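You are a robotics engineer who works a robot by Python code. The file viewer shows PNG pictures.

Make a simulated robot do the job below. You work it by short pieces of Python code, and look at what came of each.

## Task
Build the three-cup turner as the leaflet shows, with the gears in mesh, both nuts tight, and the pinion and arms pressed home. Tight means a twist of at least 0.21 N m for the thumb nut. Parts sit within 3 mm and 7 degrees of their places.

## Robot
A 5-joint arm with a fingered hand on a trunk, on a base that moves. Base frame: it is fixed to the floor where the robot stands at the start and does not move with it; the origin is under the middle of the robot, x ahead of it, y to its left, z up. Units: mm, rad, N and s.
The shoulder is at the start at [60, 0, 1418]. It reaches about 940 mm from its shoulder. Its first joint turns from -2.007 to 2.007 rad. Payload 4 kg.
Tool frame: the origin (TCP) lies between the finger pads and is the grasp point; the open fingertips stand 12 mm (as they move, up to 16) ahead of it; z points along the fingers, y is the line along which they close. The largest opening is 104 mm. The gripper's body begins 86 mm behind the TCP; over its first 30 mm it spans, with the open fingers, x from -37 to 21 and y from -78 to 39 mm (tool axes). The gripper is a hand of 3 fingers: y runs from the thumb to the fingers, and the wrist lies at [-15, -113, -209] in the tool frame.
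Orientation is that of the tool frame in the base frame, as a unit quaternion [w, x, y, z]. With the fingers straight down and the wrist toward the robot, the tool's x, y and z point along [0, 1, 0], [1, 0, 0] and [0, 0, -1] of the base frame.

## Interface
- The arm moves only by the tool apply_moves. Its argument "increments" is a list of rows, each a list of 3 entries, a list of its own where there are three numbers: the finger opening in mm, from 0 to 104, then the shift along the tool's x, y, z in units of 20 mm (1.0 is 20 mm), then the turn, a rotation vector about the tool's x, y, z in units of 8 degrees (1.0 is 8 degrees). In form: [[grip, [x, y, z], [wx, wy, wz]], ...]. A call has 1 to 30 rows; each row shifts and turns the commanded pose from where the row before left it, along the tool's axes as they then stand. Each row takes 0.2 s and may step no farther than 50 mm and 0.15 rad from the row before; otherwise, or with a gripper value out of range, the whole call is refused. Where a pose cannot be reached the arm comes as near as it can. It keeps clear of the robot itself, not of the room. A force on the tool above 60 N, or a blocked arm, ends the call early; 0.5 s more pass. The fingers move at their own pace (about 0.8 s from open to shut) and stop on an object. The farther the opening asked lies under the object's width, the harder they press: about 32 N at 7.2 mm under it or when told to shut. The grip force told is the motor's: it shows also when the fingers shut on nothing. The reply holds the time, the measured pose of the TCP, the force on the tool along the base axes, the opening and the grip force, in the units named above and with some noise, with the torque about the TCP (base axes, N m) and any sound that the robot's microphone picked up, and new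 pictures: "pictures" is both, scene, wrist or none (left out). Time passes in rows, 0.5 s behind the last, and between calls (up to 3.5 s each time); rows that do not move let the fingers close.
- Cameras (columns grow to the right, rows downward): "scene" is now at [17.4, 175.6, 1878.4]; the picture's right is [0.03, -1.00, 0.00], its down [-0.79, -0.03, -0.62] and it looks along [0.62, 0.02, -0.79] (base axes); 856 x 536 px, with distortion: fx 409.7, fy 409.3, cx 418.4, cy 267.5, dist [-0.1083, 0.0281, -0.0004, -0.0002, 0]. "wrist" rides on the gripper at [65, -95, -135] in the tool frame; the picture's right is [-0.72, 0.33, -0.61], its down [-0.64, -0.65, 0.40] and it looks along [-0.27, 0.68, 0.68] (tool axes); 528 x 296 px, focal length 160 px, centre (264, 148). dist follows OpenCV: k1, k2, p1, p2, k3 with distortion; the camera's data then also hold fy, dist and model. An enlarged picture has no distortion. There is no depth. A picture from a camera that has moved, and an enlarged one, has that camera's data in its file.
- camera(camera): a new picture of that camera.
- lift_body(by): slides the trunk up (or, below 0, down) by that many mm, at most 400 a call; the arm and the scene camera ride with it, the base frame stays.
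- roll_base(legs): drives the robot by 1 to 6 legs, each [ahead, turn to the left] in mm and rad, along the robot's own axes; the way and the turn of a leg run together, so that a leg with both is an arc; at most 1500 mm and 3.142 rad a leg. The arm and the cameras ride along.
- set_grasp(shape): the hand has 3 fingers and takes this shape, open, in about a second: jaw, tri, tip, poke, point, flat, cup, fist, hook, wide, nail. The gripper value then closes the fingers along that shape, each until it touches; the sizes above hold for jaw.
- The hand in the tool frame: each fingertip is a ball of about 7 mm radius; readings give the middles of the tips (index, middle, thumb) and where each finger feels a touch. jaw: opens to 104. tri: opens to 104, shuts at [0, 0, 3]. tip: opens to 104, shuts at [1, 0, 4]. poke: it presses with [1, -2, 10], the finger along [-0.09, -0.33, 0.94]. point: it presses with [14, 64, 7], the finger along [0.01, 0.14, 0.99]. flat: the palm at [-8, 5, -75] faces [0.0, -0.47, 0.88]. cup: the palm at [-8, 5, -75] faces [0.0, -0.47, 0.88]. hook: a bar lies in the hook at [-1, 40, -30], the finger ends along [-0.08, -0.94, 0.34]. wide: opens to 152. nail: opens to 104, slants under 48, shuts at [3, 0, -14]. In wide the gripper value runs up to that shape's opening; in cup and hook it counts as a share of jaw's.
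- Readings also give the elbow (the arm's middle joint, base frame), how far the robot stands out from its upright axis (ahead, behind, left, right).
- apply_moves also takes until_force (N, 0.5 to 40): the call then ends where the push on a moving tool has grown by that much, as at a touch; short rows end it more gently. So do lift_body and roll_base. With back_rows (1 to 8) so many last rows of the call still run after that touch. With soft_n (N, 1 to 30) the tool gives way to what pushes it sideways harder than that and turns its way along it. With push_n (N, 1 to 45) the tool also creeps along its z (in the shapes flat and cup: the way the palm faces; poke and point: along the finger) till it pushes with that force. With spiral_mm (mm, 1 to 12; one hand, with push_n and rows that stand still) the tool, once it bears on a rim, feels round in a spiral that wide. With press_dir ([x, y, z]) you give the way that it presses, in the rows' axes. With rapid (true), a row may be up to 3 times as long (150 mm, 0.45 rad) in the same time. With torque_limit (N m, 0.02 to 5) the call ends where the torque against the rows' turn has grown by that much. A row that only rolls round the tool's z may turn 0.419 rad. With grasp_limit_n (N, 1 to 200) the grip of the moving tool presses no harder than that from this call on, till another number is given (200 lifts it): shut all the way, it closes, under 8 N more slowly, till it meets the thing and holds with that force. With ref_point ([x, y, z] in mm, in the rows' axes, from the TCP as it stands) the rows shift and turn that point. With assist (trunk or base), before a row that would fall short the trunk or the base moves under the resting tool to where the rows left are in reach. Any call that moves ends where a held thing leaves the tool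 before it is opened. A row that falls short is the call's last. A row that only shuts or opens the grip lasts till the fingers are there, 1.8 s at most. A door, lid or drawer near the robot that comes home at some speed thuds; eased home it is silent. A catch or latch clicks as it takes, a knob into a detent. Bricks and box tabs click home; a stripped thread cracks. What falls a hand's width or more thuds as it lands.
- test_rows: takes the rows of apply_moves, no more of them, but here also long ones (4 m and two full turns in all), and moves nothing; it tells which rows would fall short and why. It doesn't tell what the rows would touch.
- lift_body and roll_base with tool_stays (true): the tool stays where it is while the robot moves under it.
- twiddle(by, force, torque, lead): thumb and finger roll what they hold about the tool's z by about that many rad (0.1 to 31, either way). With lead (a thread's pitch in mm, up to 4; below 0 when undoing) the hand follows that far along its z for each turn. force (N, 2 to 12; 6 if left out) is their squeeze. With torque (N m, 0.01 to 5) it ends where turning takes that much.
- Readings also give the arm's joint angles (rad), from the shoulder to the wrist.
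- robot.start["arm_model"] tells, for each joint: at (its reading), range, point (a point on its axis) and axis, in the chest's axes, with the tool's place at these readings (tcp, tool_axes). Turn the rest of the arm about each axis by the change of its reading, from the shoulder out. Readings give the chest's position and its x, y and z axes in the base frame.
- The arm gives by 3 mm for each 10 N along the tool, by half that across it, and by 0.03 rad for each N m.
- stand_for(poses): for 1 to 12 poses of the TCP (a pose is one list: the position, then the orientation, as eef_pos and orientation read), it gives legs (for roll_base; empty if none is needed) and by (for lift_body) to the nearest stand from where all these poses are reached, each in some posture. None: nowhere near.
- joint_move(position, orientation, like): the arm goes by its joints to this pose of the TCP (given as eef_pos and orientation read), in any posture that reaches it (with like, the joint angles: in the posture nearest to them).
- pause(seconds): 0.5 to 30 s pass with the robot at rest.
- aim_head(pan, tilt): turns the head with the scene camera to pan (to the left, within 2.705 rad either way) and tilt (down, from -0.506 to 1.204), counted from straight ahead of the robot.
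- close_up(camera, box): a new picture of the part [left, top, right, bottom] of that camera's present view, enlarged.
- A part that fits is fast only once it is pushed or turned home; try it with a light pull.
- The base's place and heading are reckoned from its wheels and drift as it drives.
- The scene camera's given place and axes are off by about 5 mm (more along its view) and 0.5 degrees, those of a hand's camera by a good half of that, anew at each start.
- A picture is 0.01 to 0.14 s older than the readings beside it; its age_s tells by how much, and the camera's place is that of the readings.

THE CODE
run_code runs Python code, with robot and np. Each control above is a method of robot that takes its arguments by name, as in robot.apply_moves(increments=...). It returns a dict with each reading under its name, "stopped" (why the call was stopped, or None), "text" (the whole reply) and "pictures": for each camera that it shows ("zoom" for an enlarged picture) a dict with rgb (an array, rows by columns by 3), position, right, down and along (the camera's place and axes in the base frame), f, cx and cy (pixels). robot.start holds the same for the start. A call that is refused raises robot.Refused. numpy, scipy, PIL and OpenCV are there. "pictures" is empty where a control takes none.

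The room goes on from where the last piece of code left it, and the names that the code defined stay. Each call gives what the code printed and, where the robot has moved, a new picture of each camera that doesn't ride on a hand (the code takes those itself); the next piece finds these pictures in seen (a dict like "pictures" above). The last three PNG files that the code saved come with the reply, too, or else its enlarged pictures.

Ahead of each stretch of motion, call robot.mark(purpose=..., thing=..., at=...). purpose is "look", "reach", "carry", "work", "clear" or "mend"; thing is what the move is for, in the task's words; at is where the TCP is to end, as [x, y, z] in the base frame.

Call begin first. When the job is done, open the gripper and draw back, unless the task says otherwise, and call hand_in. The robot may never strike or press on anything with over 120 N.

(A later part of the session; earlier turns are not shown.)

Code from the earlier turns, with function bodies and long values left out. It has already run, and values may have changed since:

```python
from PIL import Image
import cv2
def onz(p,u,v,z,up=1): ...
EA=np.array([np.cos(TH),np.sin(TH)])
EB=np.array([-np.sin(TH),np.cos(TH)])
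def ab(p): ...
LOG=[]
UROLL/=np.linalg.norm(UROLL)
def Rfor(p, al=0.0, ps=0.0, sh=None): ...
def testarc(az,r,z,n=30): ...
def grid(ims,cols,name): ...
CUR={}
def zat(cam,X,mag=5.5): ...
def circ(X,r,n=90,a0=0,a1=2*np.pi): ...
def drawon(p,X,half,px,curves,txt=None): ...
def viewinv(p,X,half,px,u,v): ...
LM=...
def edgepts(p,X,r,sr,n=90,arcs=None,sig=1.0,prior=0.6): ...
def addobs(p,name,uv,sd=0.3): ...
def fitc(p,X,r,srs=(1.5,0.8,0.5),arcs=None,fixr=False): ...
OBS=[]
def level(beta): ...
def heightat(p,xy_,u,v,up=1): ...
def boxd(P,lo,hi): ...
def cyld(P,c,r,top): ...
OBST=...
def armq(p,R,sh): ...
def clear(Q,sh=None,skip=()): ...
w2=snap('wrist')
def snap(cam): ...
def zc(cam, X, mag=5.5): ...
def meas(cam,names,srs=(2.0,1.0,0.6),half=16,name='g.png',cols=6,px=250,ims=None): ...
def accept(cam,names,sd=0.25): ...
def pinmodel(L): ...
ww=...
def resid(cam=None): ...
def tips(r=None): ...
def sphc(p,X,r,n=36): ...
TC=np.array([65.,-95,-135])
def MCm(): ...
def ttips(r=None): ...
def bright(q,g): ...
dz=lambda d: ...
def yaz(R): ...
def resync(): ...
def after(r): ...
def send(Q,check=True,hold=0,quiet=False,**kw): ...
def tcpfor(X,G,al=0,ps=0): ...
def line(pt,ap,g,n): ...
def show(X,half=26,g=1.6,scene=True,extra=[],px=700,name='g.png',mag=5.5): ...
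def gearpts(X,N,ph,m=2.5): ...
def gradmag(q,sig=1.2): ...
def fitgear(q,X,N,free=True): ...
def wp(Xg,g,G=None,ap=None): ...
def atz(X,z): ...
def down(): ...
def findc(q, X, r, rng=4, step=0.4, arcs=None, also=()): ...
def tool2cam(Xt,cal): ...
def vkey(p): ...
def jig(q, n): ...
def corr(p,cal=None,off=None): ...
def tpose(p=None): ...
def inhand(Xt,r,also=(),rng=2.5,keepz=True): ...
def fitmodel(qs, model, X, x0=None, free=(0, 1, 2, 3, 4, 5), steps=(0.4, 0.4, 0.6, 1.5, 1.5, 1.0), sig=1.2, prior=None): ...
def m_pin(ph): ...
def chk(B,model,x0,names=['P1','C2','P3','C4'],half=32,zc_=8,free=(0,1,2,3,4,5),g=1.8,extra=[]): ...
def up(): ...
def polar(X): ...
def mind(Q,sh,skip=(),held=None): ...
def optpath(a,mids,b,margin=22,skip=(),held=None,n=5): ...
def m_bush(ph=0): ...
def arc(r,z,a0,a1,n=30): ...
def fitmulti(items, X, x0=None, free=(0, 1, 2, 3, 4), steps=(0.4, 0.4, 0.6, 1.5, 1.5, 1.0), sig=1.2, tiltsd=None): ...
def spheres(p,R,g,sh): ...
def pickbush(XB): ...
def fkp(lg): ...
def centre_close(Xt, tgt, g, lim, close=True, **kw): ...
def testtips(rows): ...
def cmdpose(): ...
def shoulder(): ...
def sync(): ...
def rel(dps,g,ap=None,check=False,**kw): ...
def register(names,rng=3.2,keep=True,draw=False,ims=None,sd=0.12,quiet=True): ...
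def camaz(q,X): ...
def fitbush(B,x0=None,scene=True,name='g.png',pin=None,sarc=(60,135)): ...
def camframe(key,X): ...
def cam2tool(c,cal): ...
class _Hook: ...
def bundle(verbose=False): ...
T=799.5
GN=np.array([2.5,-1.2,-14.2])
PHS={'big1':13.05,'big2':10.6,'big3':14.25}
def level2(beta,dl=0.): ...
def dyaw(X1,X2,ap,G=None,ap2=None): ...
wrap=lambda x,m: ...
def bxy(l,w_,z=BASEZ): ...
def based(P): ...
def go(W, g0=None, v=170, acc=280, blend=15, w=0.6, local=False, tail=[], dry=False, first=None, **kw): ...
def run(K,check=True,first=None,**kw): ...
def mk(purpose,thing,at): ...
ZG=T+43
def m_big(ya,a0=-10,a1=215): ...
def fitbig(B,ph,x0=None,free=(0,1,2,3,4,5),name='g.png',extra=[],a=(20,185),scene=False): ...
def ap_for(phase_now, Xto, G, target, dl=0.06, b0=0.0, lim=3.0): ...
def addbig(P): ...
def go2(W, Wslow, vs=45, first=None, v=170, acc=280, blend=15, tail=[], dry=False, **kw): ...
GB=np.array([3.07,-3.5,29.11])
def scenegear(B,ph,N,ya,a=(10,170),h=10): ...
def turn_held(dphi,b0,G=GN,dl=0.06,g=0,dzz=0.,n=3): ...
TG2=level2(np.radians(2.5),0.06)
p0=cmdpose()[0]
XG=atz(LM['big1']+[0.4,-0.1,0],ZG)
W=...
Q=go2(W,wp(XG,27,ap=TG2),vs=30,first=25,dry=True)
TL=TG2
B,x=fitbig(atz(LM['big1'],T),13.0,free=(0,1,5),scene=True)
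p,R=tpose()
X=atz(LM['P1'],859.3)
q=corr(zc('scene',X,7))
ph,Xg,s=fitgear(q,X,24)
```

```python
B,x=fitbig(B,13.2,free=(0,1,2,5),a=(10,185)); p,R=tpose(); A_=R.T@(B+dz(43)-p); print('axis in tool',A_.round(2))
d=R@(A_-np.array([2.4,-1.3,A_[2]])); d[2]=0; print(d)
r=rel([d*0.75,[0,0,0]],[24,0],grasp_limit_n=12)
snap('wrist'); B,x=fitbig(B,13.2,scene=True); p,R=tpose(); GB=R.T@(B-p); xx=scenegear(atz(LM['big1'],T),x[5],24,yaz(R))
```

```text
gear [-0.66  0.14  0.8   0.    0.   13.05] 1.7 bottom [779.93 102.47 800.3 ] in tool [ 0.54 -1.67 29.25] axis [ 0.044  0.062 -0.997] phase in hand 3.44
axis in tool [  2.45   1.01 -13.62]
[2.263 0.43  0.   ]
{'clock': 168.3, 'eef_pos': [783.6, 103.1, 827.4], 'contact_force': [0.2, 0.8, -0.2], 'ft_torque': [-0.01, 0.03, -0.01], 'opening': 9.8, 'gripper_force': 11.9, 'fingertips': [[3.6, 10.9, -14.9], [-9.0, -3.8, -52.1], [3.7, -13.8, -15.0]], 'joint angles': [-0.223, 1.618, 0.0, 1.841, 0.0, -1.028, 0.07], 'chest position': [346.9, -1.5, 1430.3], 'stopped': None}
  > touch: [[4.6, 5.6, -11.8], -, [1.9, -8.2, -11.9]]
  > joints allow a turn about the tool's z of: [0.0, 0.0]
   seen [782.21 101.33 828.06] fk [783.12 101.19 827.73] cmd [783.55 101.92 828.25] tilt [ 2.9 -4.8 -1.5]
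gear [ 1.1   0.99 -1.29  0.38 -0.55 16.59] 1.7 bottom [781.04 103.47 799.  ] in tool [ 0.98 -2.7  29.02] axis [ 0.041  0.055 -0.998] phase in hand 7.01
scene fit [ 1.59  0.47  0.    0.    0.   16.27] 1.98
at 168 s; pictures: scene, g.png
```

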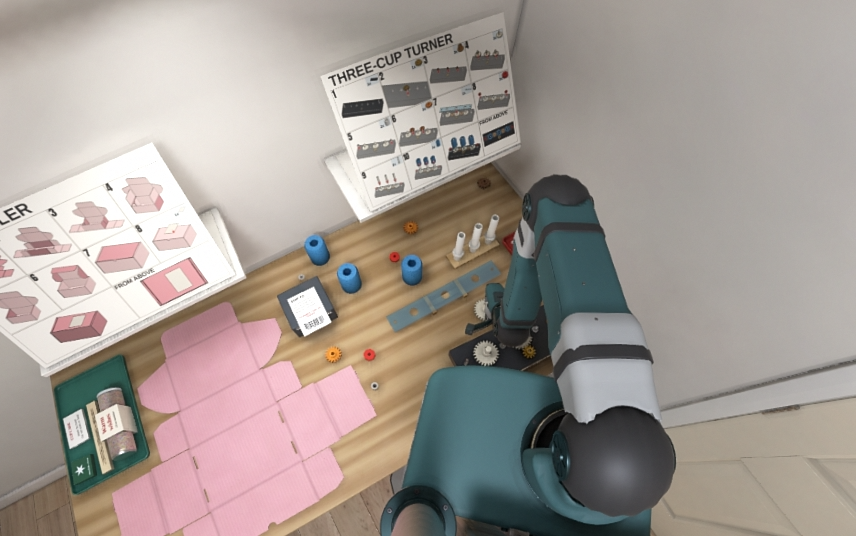

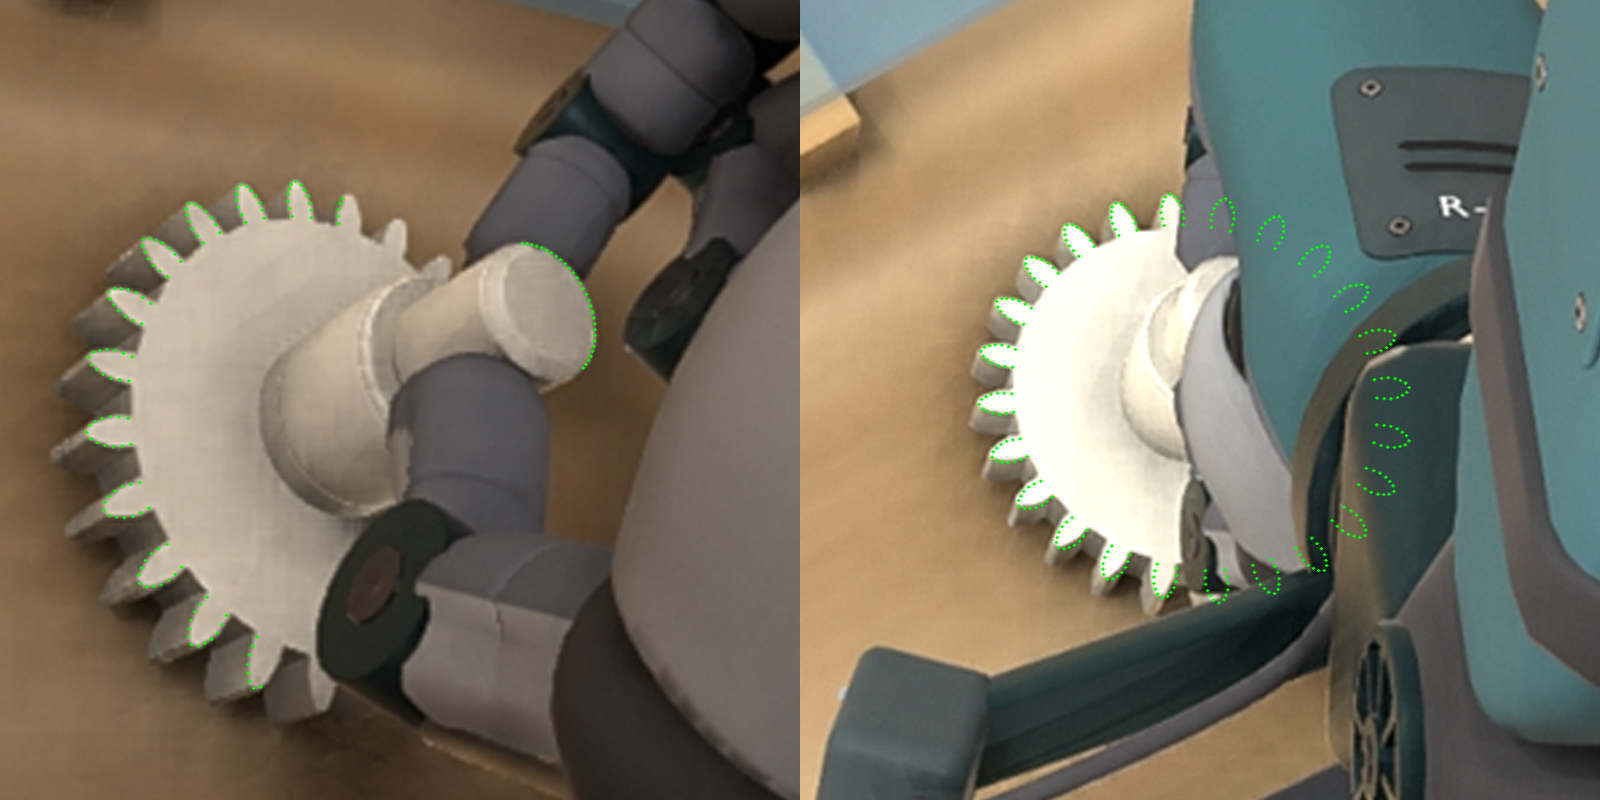

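```python
H=atz(LM['P5'],867); apx=ap_for(16.4,H,GB,(9.0,15),b0=2.5,lim=1.3)
OBST.pop('big1',None)
W=[wp(atz(B,852),0,G=GB,ap=TG2),wp(np.array([792,60,880]),0,G=GB,ap=TG2),wp(np.array([780,-55,884]),0,G=GB,ap=apx),wp(atz(H,876),0,G=GB,ap=apx)]
HG=[list(GB+[24*np.cos(a),24*np.sin(a),-6])+[9] for a in np.radians(range(0,360,30))]
Q=go2(W,wp(H,0,G=GB,ap=apx),vs=25,v=150,acc=240,dry=True); print(dict(zip(OBST,mind(Q[1:],shoulder(),held=HG).min(0).round(0))))
mk('carry','big gear',wp(atz(H,849.3),0,G=GB,ap=apx))
r=go2(W,wp(H,0,G=GB,ap=apx),vs=25,v=150,acc=240); TL=apx
snap('wrist'); register(['P4','C4','P6','C2','P2'],quiet=False,draw=True)
p,R=tpose(); B,x=fitbig(p+R@GB,7.1,scene=True); print(B-LM['P5']); xx=scenegear(B,x[5],24,yaz(R))
ims=[]
for k in ['P1','P3']:
    X=atz(LM[k],859.3); q=corr(zc('scene',X,7)); ph,Xg,s=fitgear(q,X,24); print(k,'gear',round(ph,2),(Xg-X).round(2),s); ims.append(drawon(q,X,50,600,[(gearpts(Xg,24,ph),(0,255,0))]))
grid(ims+[cv2.resize(CUR['wrist']['rgb'],None,fx=2,fy=2,interpolation=cv2.INTER_CUBIC)],2,'m.png')
```

```text
lean 1.2 phase left -1.85
13 ({'base': (33.4, 0, 21), 'gP3': (41.7, 6, 20)}, 404, 475)
every row is in reach
{'shelf': np.float64(249.0), 'leaflet': np.float64(259.0), 'mshelf': np.float64(470.0), 'wall': np.float64(414.0), 'arm1': np.float64(125.0), 'arm2': np.float64(135.0), 'arm3': np.float64(161.0), 'foam1': np.float64(443.0), 'foam2': np.float64(323.0), 'foam3': np.float64(166.0), 'table': np.float64(39.0), 'P0': np.float64(96.0), 'P6': np.float64(21.0), 'box': np.float64(344.0), 'pinion': np.float64(60.0), 'base': np.float64(16.0), 'gP3': np.float64(24.0), 'gP1': np.float64(59.0)}
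13 ({'base': (33.4, 0, 21), 'gP3': (41.7, 6, 20)}, 404, 475)
{'clock': 171.3, 'eef_pos': [774.8, -69.0, 895.9], 'contact_force': [0.2, 0.0, 0.3], 'ft_torque': [-0.03, -0.02, 0.01], 'opening': 8.5, 'gripper_force': 12.1, 'fingertips': [[3.8, 11.0, -12.5], [-8.2, -2.6, -58.9], [3.7, -13.8, -15.0]], 'joint angles': [0.227, 1.429, 0.0, 2.086, 0.0, -1.086, 0.03], 'chest position': [347.1, -1.5, 1430.3], 'stopped': None}
  > touch: [[3.7, 5.4, -11.8], -, [1.9, -8.5, -13.2]]
  > joints allow a turn about the tool's z of: [0.0, 0.0]
   seen [775.09 -70.01 895.81] fk [775.18 -70.59 896.55] cmd [774.59 -70.51 896.1 ] tilt [-3.4 -4.9  2.9]
  P4 [0.79 0.15] r 3.96 e 0.01 
  C4 [0.8  0.13] r 7.99 e 0.02 
  P6 [-3.43  3.23] r 3.67 e 0.11 
  C2 [ 1.13 -0.06] r 7.94 e 0.02 
  P2 [ 1.12 -0.07] r 3.93 e 0.03 
  jig [ -1.21   2.23   2.82 -29.92  -2.51   2.22] ['P4', 'C4', 'P6', 'C2', 'P2'] max res 0.44
gear [ 0.2   1.15  0.27 -2.67 -1.82 11.21] 1.26 bottom [773.85 -66.44 870.12] in tool [ 2.15 -2.77 28.73] axis [ 0.028  0.033 -0.999] phase in hand 10.46
[-0.219  2.288  9.717]
scene fit [-1.54  0.07  0.    0.    0.   10.91] 1.64
P1 gear 6.88 [0.27 0.01 0.  ] 1.77
P3 gear 8.87 [-0.82  0.31  0.  ] 1.71
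at 171 s; pictures: scene, reg.png, g.png
```

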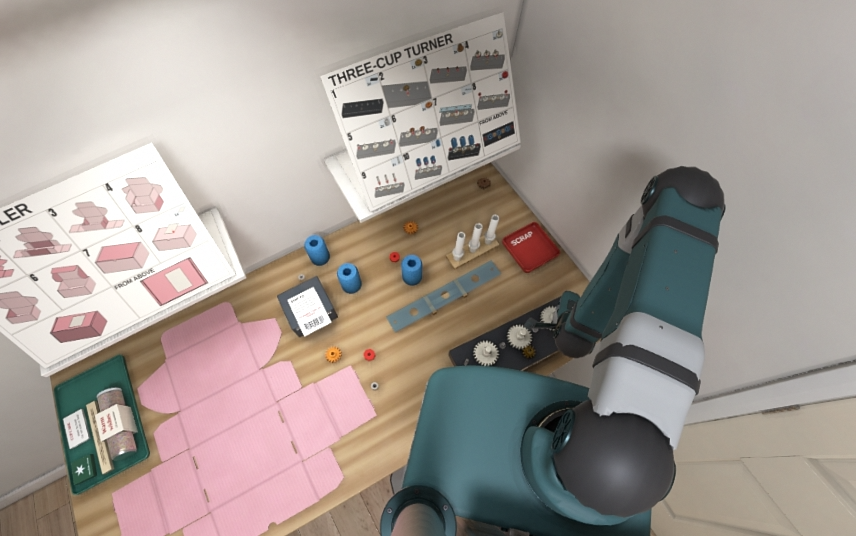

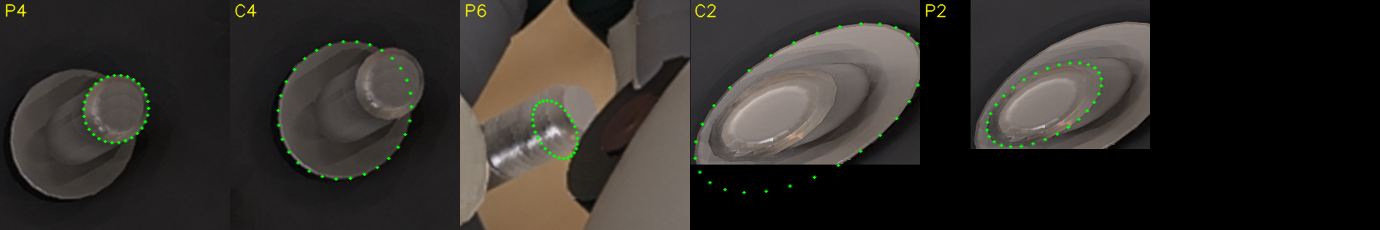

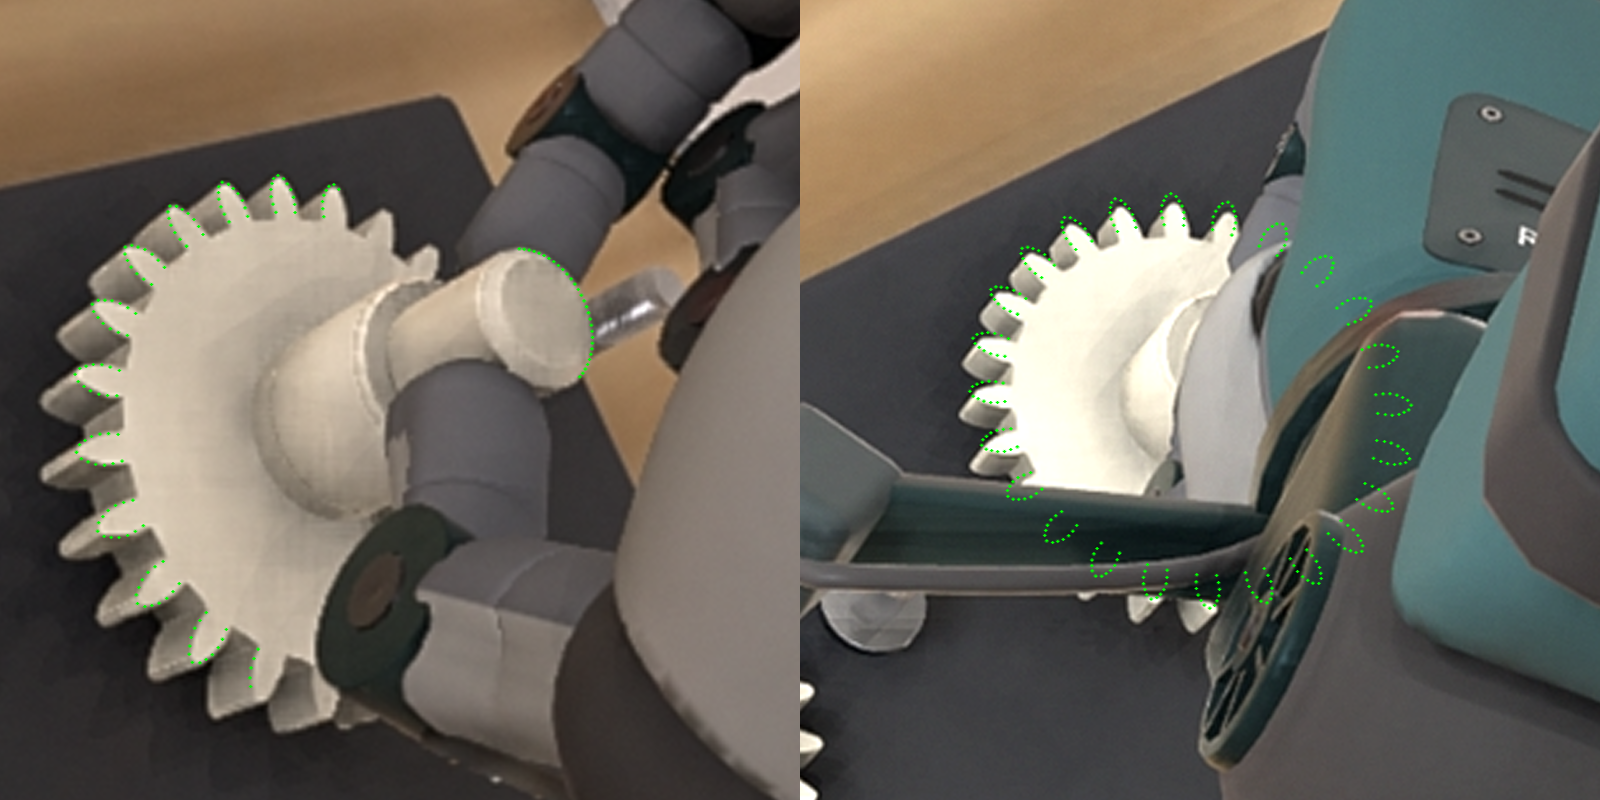

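```python
del OBS[-5:]
_register=register
snap('wrist'); register(['P4','C4','C2','P2'],quiet=False)
p,R=tpose(); B,x=fitbig(p+R@GB,11,scene=True); print(B-LM['P5']); xx=scenegear(B,x[5],24,yaz(R),a=(-10,120)); GB=R.T@(B-p); print(p,cmdpose()[0])
```

```text
P4 [0.79 0.15] r 3.96 e 0.01 
  C4 [0.8  0.13] r 7.99 e 0.02 
  C2 [ 1.13 -0.06] r 7.94 e 0.02 
  P2 [ 1.12 -0.07] r 3.92 e 0.03 
  jig [-0.92  0.07  0.55  0.2   0.54  0.94] ['P4', 'C4', 'C2', 'P2'] max res 0.02
gear [ 0.22  1.23  0.24 -0.62 -1.67 11.26] 1.27 bottom [774.   -67.05 867.51] in tool [ 2.23 -2.77 28.79] axis [ 0.022  0.034 -0.999] phase in hand 10.7
[-0.072  1.681  7.103]
scene fit [-0.64  0.02  0.    0.    0.   10.84] 1.72
[774.174 -69.962 896.375] [774.533 -70.423 896.62 ]
at 171 s; pictures: scene, g.png
```

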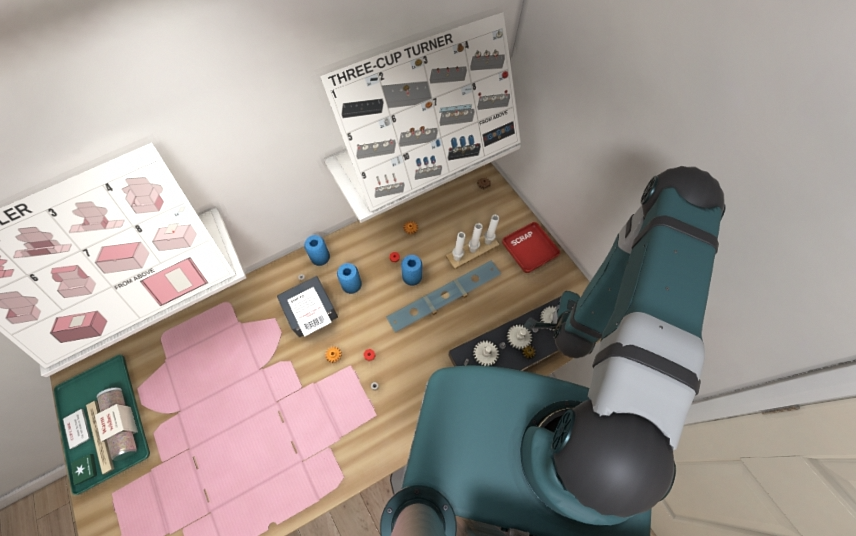

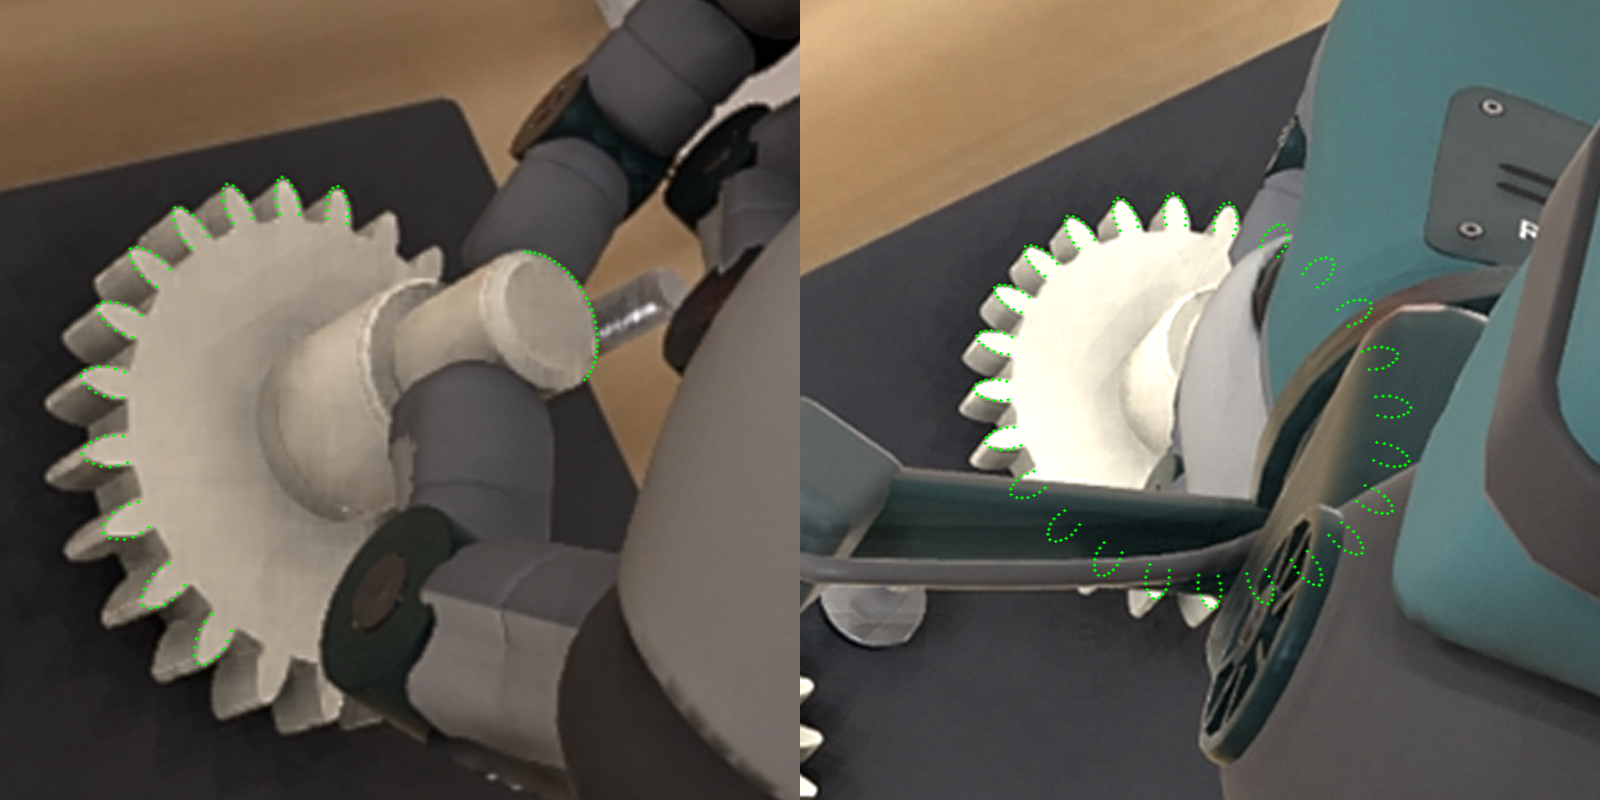

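```python
def lower(Bnow,Bto,G,ap0,ap1,steps,g=0,nfix=2,gain=1.0,**kw):
    # bring the held part's point G over Bto in the first rows, then straight down
    pc,Rc=sync(); X=pc+Rc@G; d=(np.array(Bto)-Bnow)*gain; K=[]; zz=0
    for i,s in enumerate(steps):
        t=min(1,(i+1)/nfix); zz+=s; ap=tuple(np.array(ap0)*(1-t)+np.array(ap1)*t); K.append(wp(X+np.array([d[0]*t,d[1]*t,-zz]),g,G=G,ap=ap))
    return run(K,check=False,**kw)
ap1=level2(np.radians(2.3),0.06)
r=lower(B+[-0.2,0,0],LM['P5'],GB,TL,ap1,[2.2,2.0]+[1.5]*4+[2.2]*3+[1.5]*2,until_force=6); TL=ap1
snap('wrist'); register(['P4','C4','C2','P2'])
p,R=tpose(); B,x=fitbig(p+R@GB,9.6,scene=True); print(B-atz(LM['P5'],849.3)); xx=scenegear(B,x[5],24,yaz(R),a=(-10,120))
```

```text
{'clock': 173.8, 'eef_pos': [774.7, -72.7, 878.2], 'contact_force': [0.4, -0.5, 1.6], 'ft_torque': [0.01, 0.02, -0.02], 'opening': 8.5, 'gripper_force': 12.5, 'fingertips': [[3.8, 11.0, -12.5], [-8.2, -2.6, -58.9], [3.7, -13.8, -15.0]], 'joint angles': [0.237, 1.485, 0.0, 2.028, 0.0, -1.079, 0.061], 'chest position': [347.0, -1.6, 1430.3], 'stopped': None}
  > touch: [[5.5, 6.3, -12.5], -, [3.0, -9.1, -12.2]]
  > joints allow a turn about the tool's z of: [0.0, 0.0]
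   seen [773.37 -72.64 878.19] fk [774.83 -73.32 876.99] cmd [774.55 -72.65 876.76] tilt [-0.2 -1.6  1.6]
  jig [ 0.71 -0.38 -0.76 -0.39 -0.52 -0.99] ['P4', 'C4', 'C2'] max res 0.05
gear [ 0.14  0.66  0.02  0.95 -1.42  7.92] 1.36 bottom [774.24 -68.81 848.64] in tool [ 2.9  -2.82 28.8 ] axis [ 0.017  0.043 -0.999] phase in hand 9.39
[ 0.166 -0.083 -0.657]
scene fit [-0.57 -0.36  0.    0.    0.    7.43] 1.76
at 174 s; pictures: scene, g.png
```

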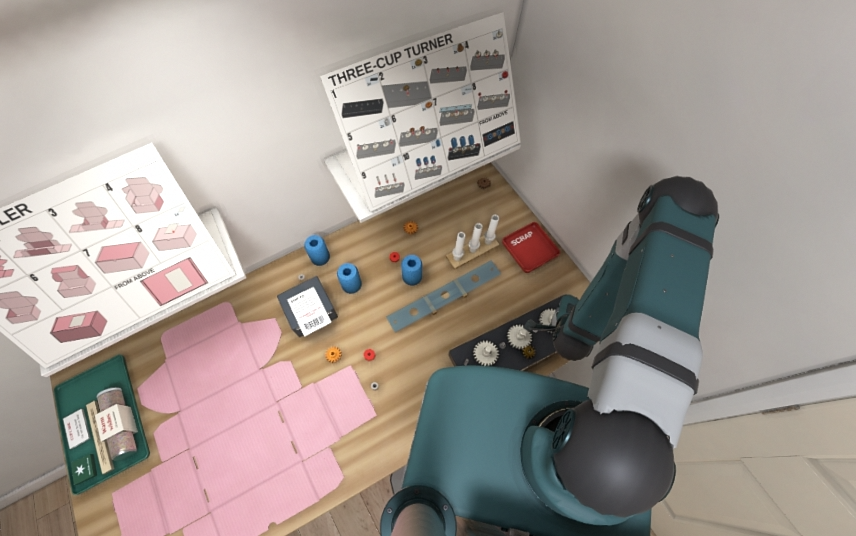

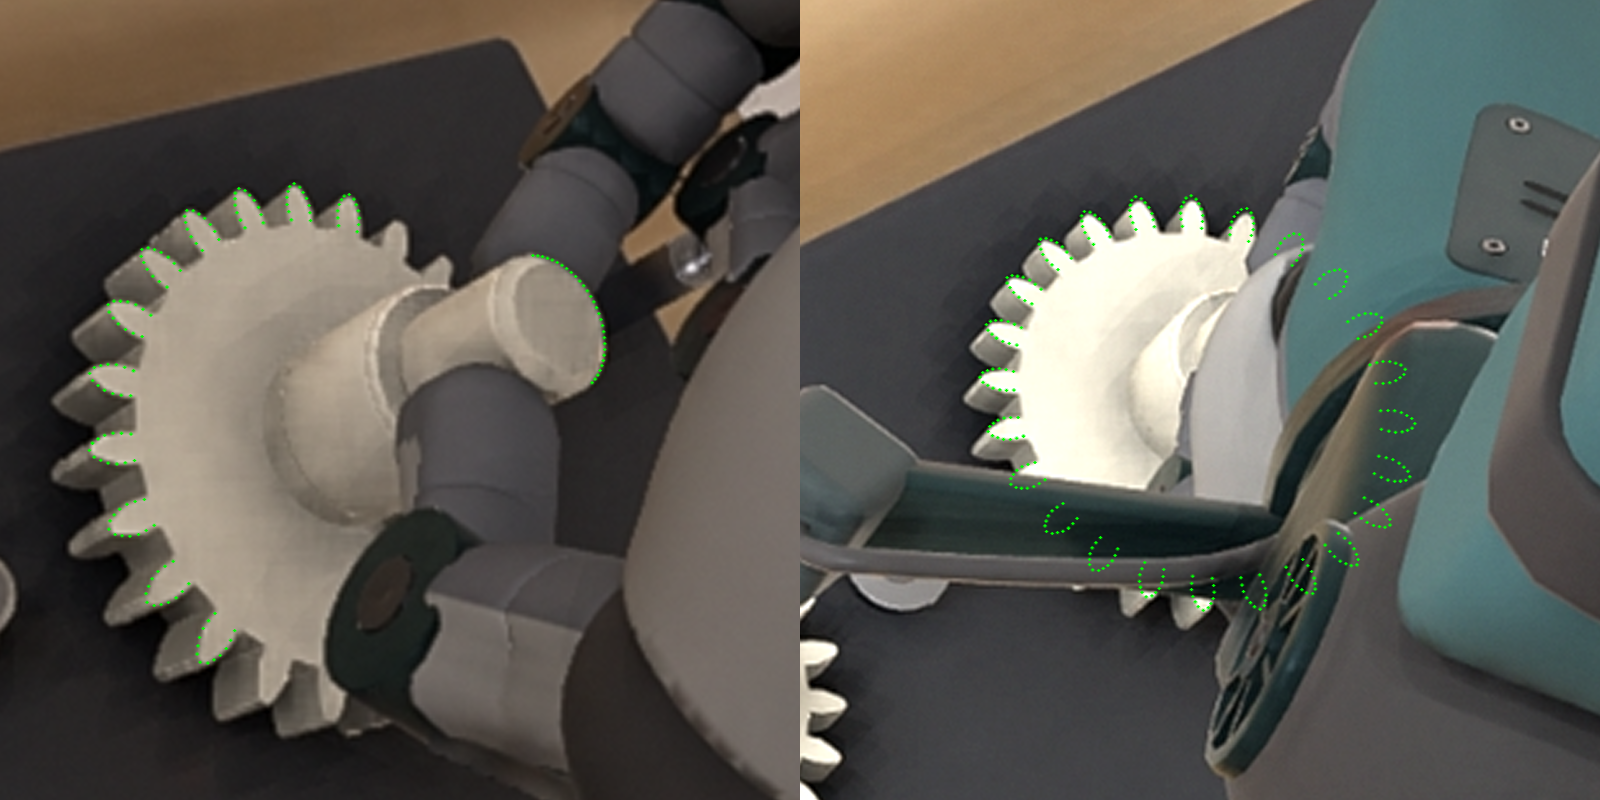

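```python
snap('scene'); X=np.array([700,570,850.]); q=corr(zc('scene',X,4.2))
def abz(a,b,z): return np.r_[a*EA[:2]+b*EB[:2],z]
box=np.vstack([np.linspace(abz(*u,878),abz(*v,878),25) for u,v in [((815,-127),(925,-127)),((925,-127),(925,0)),((925,0),(815,0)),((815,0),(815,-127))]])
im=drawon(bright(q,1.3),X,130,1000,[(box,(0,255,0)),(circ(LM['spacerA'],9),(255,0,0))])
print([ (k,type(globals()[k])) for k in ['S0','s0','s1','s1c','zs','zs2','zs3','Z1']]); print(q['position'],ab(q['position']),ab(LM['spacerA']))
grid([im],1,'g.png'); QBOX=q
```

```text
[('S0', <class 'dict'>), ('s0', <class 'dict'>), ('s1', <class 'dict'>), ('s1c', <class 'dict'>), ('zs', <class 'dict'>), ('zs2', <class 'dict'>), ('zs3', <class 'dict'>), ('Z1', <class 'dict'>)]
[ 354.207  189.027 1873.562] [ 383.714 -118.14 ] [972.507 -84.308]
at 174 s; pictures: g.png
```

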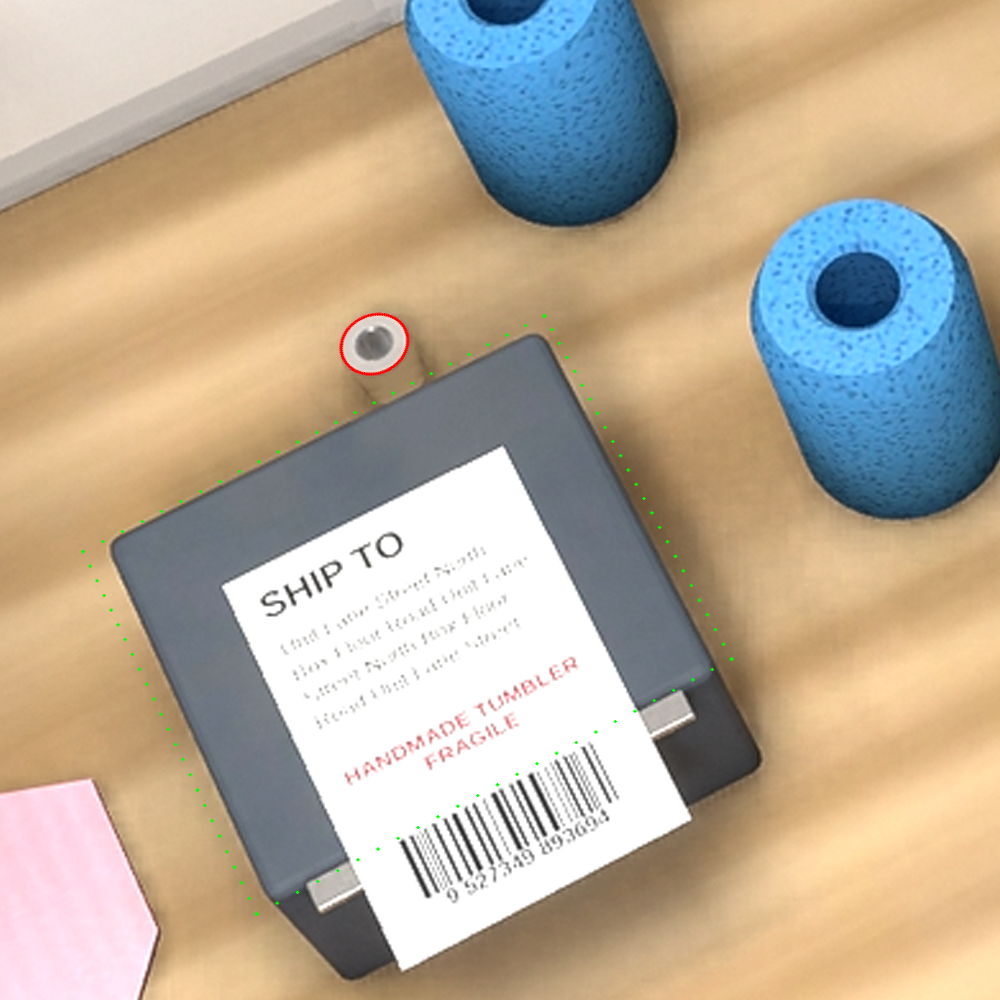

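```python
q=QBOX; X=np.array([700,570,850.]); P_=lambda u,v,z:onz(q,*viewinv(q,X,130,1000,u,v),z)
for top,bot in [((714,674),(764,771)),((270,900),(346,983))]:
    Bb=P_(*bot,T); best=min(np.arange(840,900,.5),key=lambda z:np.linalg.norm((P_(*top,z)-Bb)[:2])); print(ab(Bb).round(1),best,ab(P_(*top,best)).round(1))
for z in (870,875,878):
    print(z,[ab(P_(u,v,z)).round(1) for u,v in [(108,542),(330,431),(543,330)]])
print([l['robot x, y, heading'] for l in LOG[:1]] if 'robot x, y, heading' in LOG[0] else LOG[0].keys())
for n in ['S0','s0','s1']:
    p=globals()[n]; print(n,np.round(p['position']),p.get('stand'),p['rgb'].shape)
print(len(OBS),OBS[0][1:] if not isinstance(OBS[0],dict) else OBS[0].keys())
```

```text
[ 815.9 -121.3] 872.5 [ 815.9 -121.6]
[819.8  -3.2] 870.0 [819.9  -3.2]
870 [array([928.4,  -5.5]), array([927.7, -66.1]), array([ 925.6, -125.1])]
875 [array([925.7,  -6.1]), array([925. , -66.4]), array([ 922.9, -125.1])]
878 [array([924. ,  -6.4]), array([923.4, -66.6]), array([ 921.3, -125. ])]
[[344.3, 3.0, 0.001]]
Traceback (most recent call last):
  File "code131", line 8, in <module>
    p=globals()[n]; print(n,np.round(p['position']),p.get('stand'),p['rgb'].shape)
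                                     ~^^^^^^^^^^^^
KeyError: 'position'
at 174 s; pictures: none, as the robot has not moved
```

```python
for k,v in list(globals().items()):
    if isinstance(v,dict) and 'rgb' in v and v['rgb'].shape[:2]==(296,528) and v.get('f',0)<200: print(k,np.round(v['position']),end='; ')
def thumbview(w,name):
    up_=5; im=cv2.resize(np.clip(w['rgb']*1.6,0,255).astype(np.uint8)[100:270,220:420],None,fx=up_,fy=up_,interpolation=cv2.INTER_CUBIC)
    Rm=MCm()
    def pj(Pt):
        D=(np.atleast_2d(Pt)-TC)@Rm.T; return (np.c_[264+160*D[:,0]/D[:,2],148+160*D[:,1]/D[:,2]]-[220,100])*up_
    for y in range(-80,41,10):
        cv2.polylines(im,[pj([[0,y,z] for z in range(-110,21,5)]).astype(np.int32)],False,(0,255,0) if y else (255,0,0),1,cv2.LINE_AA); u,v=pj([0,y,20])[0]; cv2.putText(im,str(y),(int(u)-25,int(v)),0,0.4,(0,255,0),1)
    for z in range(-110,21,10):
        cv2.polylines(im,[pj([[0,y,z] for y in range(-80,41,5)]).astype(np.int32)],False,(255,255,0) if z else (255,0,0),1,cv2.LINE_AA); u,v=pj([0,-80,z])[0]; cv2.putText(im,str(z),(int(u)-10,int(v)+14),0,0.4,(255,255,0),1)
    Image.fromarray(im).save(name)
thumbview(CUR['wrist'],'g.png'); print(UROLL,TC)
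```

```text
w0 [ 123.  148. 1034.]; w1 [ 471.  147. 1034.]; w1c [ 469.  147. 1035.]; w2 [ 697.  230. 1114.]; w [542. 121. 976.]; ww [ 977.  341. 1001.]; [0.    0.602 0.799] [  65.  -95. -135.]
at 174 s; pictures: g.png
```

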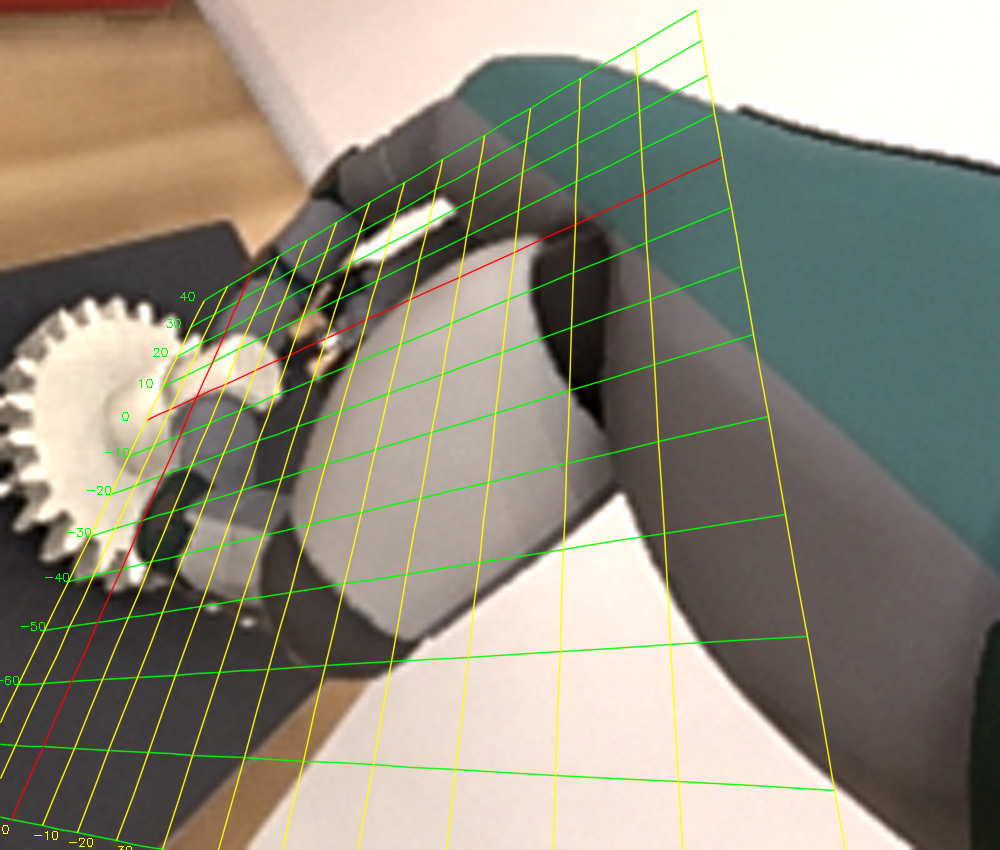

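```python
thumbview(ww,'a.png'); thumbview(w2,'b.png')
for i,l in enumerate(LOG[:22]): print(i,l.get('clock'),l.get('shape'),l.get('opening'),l.get('eef_pos'),l.get('fingertips'),l.get('gripper_force'),l.get('touch'))
```

```text
0 2.1 jaw 103.7 [627.2, 182.4, 955.5] [[5.7, 57.7, 2.8], [-10.6, 59.0, 3.9], [0.3, -59.1, 1.6]] 0.1 None
1 3.2 jaw 103.7 [625.7, 182.7, 955.4] [[5.7, 57.7, 2.8], [-10.6, 59.0, 3.9], [0.3, -59.1, 1.6]] 0.0 None
2 4.1 tip 98.0 [625.8, 182.7, 955.4] [[0.2, 58.0, 1.7], [-8.8, -2.4, -41.8], [0.3, -59.1, 1.6]] 0.0 None
3 7.7 tip 41.6 [794.1, 229.9, 963.3] [[0.2, 25.0, 3.8], [-8.9, -4.2, -49.7], [0.3, -29.1, 2.7]] 0.1 None
4 10.7 tip 47.2 [794.6, 229.6, 963.7] [[0.1, 31.0, 3.4], [-9.6, -3.4, -46.9], [-0.2, -32.1, 3.2]] 0.1 None
5 13.7 tip 47.2 [1071.5, 337.2, 852.4] [[0.1, 31.0, 3.4], [-9.6, -3.4, -46.9], [-0.2, -32.1, 3.2]] 0.0 None
6 15.3 tip 46.2 [1100.8, 345.2, 817.9] [[0.1, 30.4, 4.1], [-9.6, -3.4, -46.9], [-0.1, -31.5, 3.0]] 0.1 None
7 16.2 tip 46.2 [1098.7, 346.4, 813.3] [[0.1, 30.4, 4.1], [-9.6, -3.4, -46.9], [-0.1, -31.5, 3.0]] 0.0 None
8 18.4 tip 46.6 [1097.6, 346.1, 812.7] [[0.1, 30.4, 4.1], [-9.6, -3.4, -46.9], [-0.1, -31.5, 3.0]] 0.1 [None, None, [-5.6, -34.6, 12.0]]
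9 19.5 tip 26.2 [1100.0, 347.1, 816.9] [[1.0, 16.0, 3.1], [-8.9, -4.3, -54.5], [0.4, -16.0, 1.7]] 15.0 [[0.5, 16.8, 9.8], None, [0.4, -16.7, 8.2]]
10 20.5 tip 25.3 [1097.6, 347.4, 816.4] [[1.0, 16.0, 3.1], [-9.1, -3.6, -59.3], [1.4, -15.6, 2.3]] 14.8 [[1.6, 16.1, 10.1], None, [0.3, -16.4, 8.3]]
11 22.2 tip 19.9 [1099.0, 347.2, 820.0] [[0.7, 13.7, 2.7], [-9.3, -3.1, -58.1], [-0.3, -13.5, 2.3]] 7.1 [[0.5, 8.5, 3.8], None, [0.9, -7.6, 3.6]]
12 23.1 tip 13.8 [1096.8, 346.7, 825.1] [[0.1, 13.4, 4.1], [-8.7, -2.1, -59.2], [-0.4, -12.5, 2.5]] 6.6 [[0.2, 8.2, 3.5], None, [-0.5, -7.1, 3.5]]
13 25.1 tip 13.8 [1096.7, 346.7, 825.0] [[0.1, 13.4, 4.1], [-8.7, -2.1, -59.2], [-0.4, -12.5, 2.5]] 7.0 [[-0.1, 7.4, 4.4], None, [-0.1, -6.9, 3.0]]
14 26.8 tip 0.0 [1032.2, 331.3, 866.5] [[1.3, 7.8, 4.7], [-9.1, -3.9, -47.7], [-0.2, -8.3, 3.1]] 2.8 None
15 27.7 nail 90.9 [1032.0, 331.0, 866.6] [[-0.6, 56.6, 1.3], [-9.1, -3.9, -47.7], [0.4, -54.7, 3.1]] 0.1 None
16 35.4 nail 42.1 [1032.1, 324.3, 839.2] [[2.4, 26.7, -14.2], [-9.1, -3.9, -47.7], [0.8, -27.8, -13.6]] 0.1 None
17 37.3 nail 47.1 [1062.1, 332.4, 799.3] [[1.6, 30.6, -14.6], [-8.6, -4.5, -46.8], [0.8, -30.7, -13.6]] 0.1 None
18 38.7 nail 47.2 [1062.6, 333.0, 794.6] [[1.6, 30.6, -14.6], [-8.6, -4.5, -46.8], [0.6, -31.6, -13.7]] 0.2 [None, None, [-2.4, -26.2, -5.8]]
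19 40.9 nail 26.0 [1062.8, 332.3, 792.2] [[2.5, 19.7, -13.2], [-9.4, -3.7, -57.4], [1.7, -22.1, -14.6]] 10.0 [[3.5, 15.7, -10.2], None, [2.8, -17.7, -9.7]]
20 41.8 nail 23.9 [1061.5, 331.4, 800.4] [[2.9, 17.9, -14.0], [-8.4, -1.2, -59.6], [2.4, -22.2, -14.6]] 16.6 [[1.6, 15.3, -12.7], None, [3.2, -16.5, -11.4]]
21 46.2 nail 23.1 [779.8, 93.4, 888.6] [[3.2, 17.9, -12.9], [-8.4, -1.2, -59.6], [2.4, -22.2, -14.6]] 15.9 [[3.0, 16.2, -13.0], None, [4.0, -16.6, -9.9]]
at 174 s; pictures: a.png, b.png
```

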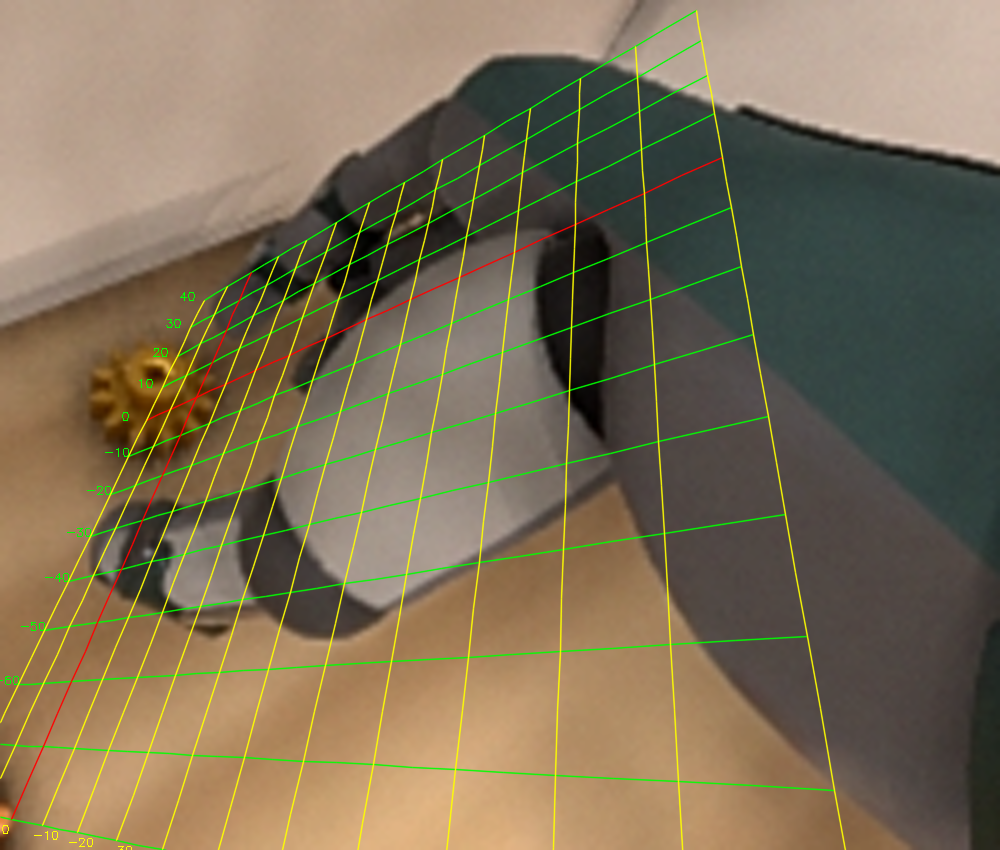

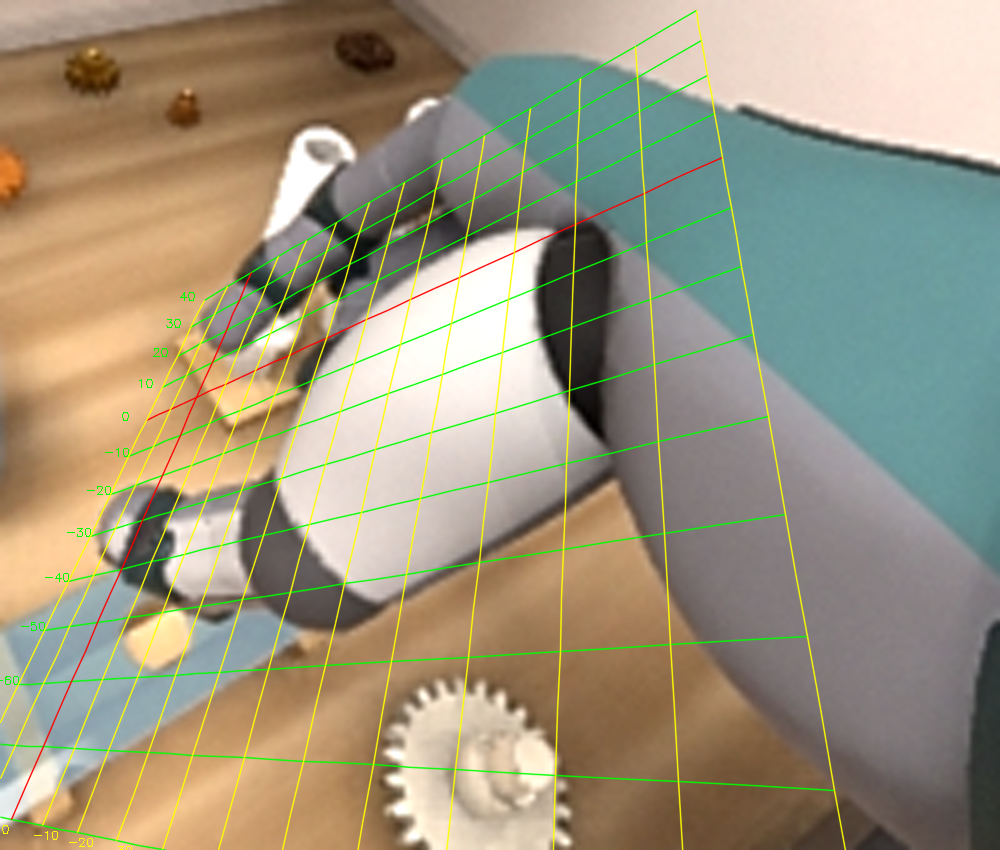

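```python
OBST['box']=lambda P:boxd(P,(815,-126,700),(927.5,-2,872))
mk('work','big gear',tpose()[0])
def turn_rows(dphi,b0,G=GN,dl=0.06,g=0,dzz=0.,n=3):
    pc,Rc=sync(); X=pc+Rc@G; b1=b0-dphi/1.40; K=[]
    for t in np.linspace(0,1,n+1)[1:]:
        ap=level2(np.radians(b0+(b1-b0)*t),dl); K.append(wp(X+dz(dzz*t),g,G=G,ap=ap))
    return K,b1,ap
K,b1,TL=turn_rows(2.1,2.3,G=np.array([3,-1.4,-11.]),n=2); K.append(K[-1]); K.append(K[-1][:5]+[25])
r=run(K)
snap('wrist'); register(['P4','C4','C2','P2'])
p,R=tpose(); B,x=fitbig(atz(LM['P5'],848.8),9,scene=True); xx=scenegear(B,x[5],24,yaz(R),a=(-10,120))
ims=[]
for k,N,z_ in [('P1',24,859.3),('P3',24,859.3),('PM',12,859.3),('idlerA',16,T+10),('idlerB',16,T+10)]:
    X=atz(LM[k],z_); q=corr(zc('scene',X,7)); ph,Xg,s=fitgear(q,X,N); PHS[k]=ph; print(k,'gear',round(ph,2),(Xg-X).round(2),s); ims.append(drawon(q,X,40,500,[(gearpts(Xg,N,ph),(0,255,0))]))
grid(ims,3,'m.png')
```

```text
{'clock': 175.5, 'eef_pos': [774.9, -74.1, 875.9], 'contact_force': [0.4, 0.6, 0.1], 'ft_torque': [0.0, 0.0, 0.01], 'opening': 26.1, 'gripper_force': 0.1, 'fingertips': [[2.8, 19.9, -13.5], [-8.1, -4.8, -48.4], [1.3, -21.2, -15.4]], 'joint angles': [0.236, 1.485, 0.0, 2.025, 0.0, -1.07, 0.024], 'chest position': [347.0, -1.6, 1430.3], 'stopped': None}
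  > mean force: [0.12, 0.07, 1.31]
  > joints allow a turn about the tool's z of: [0.0, 0.0]
   seen [774.38 -73.3  876.46] fk [773.91 -74.03 875.51] cmd [774.55 -73.07 876.8 ] tilt [ 0.3  1.9 -1.9]
  jig [-0.11 -0.55 -0.35 -0.17 -0.16 -0.88] ['P4', 'C4', 'C2'] max res 0.05
gear [ 0.03 -0.57 -0.2  -0.23 -0.54  8.68] 1.41 bottom [774.1 -69.3 848.6] in tool [ 3.96 -2.9  27.44] axis [ 0.015  0.048 -0.999] phase in hand 8.34
scene fit [-0.52 -0.11  0.    0.    0.    8.44] 1.85
P1 gear 6.88 [ 0.3  -0.07  0.  ] 1.77
P3 gear 8.85 [-0.78  0.2   0.  ] 1.66
PM gear 26.85 [ 0.09 -0.25  0.  ] 1.5
idlerA gear 13.08 [ 0.66 -0.05  0.  ] 1.46
idlerB gear 9.63 [0.19 0.2  0.  ] 1.5
at 176 s; pictures: scene, g.png, m.png
```

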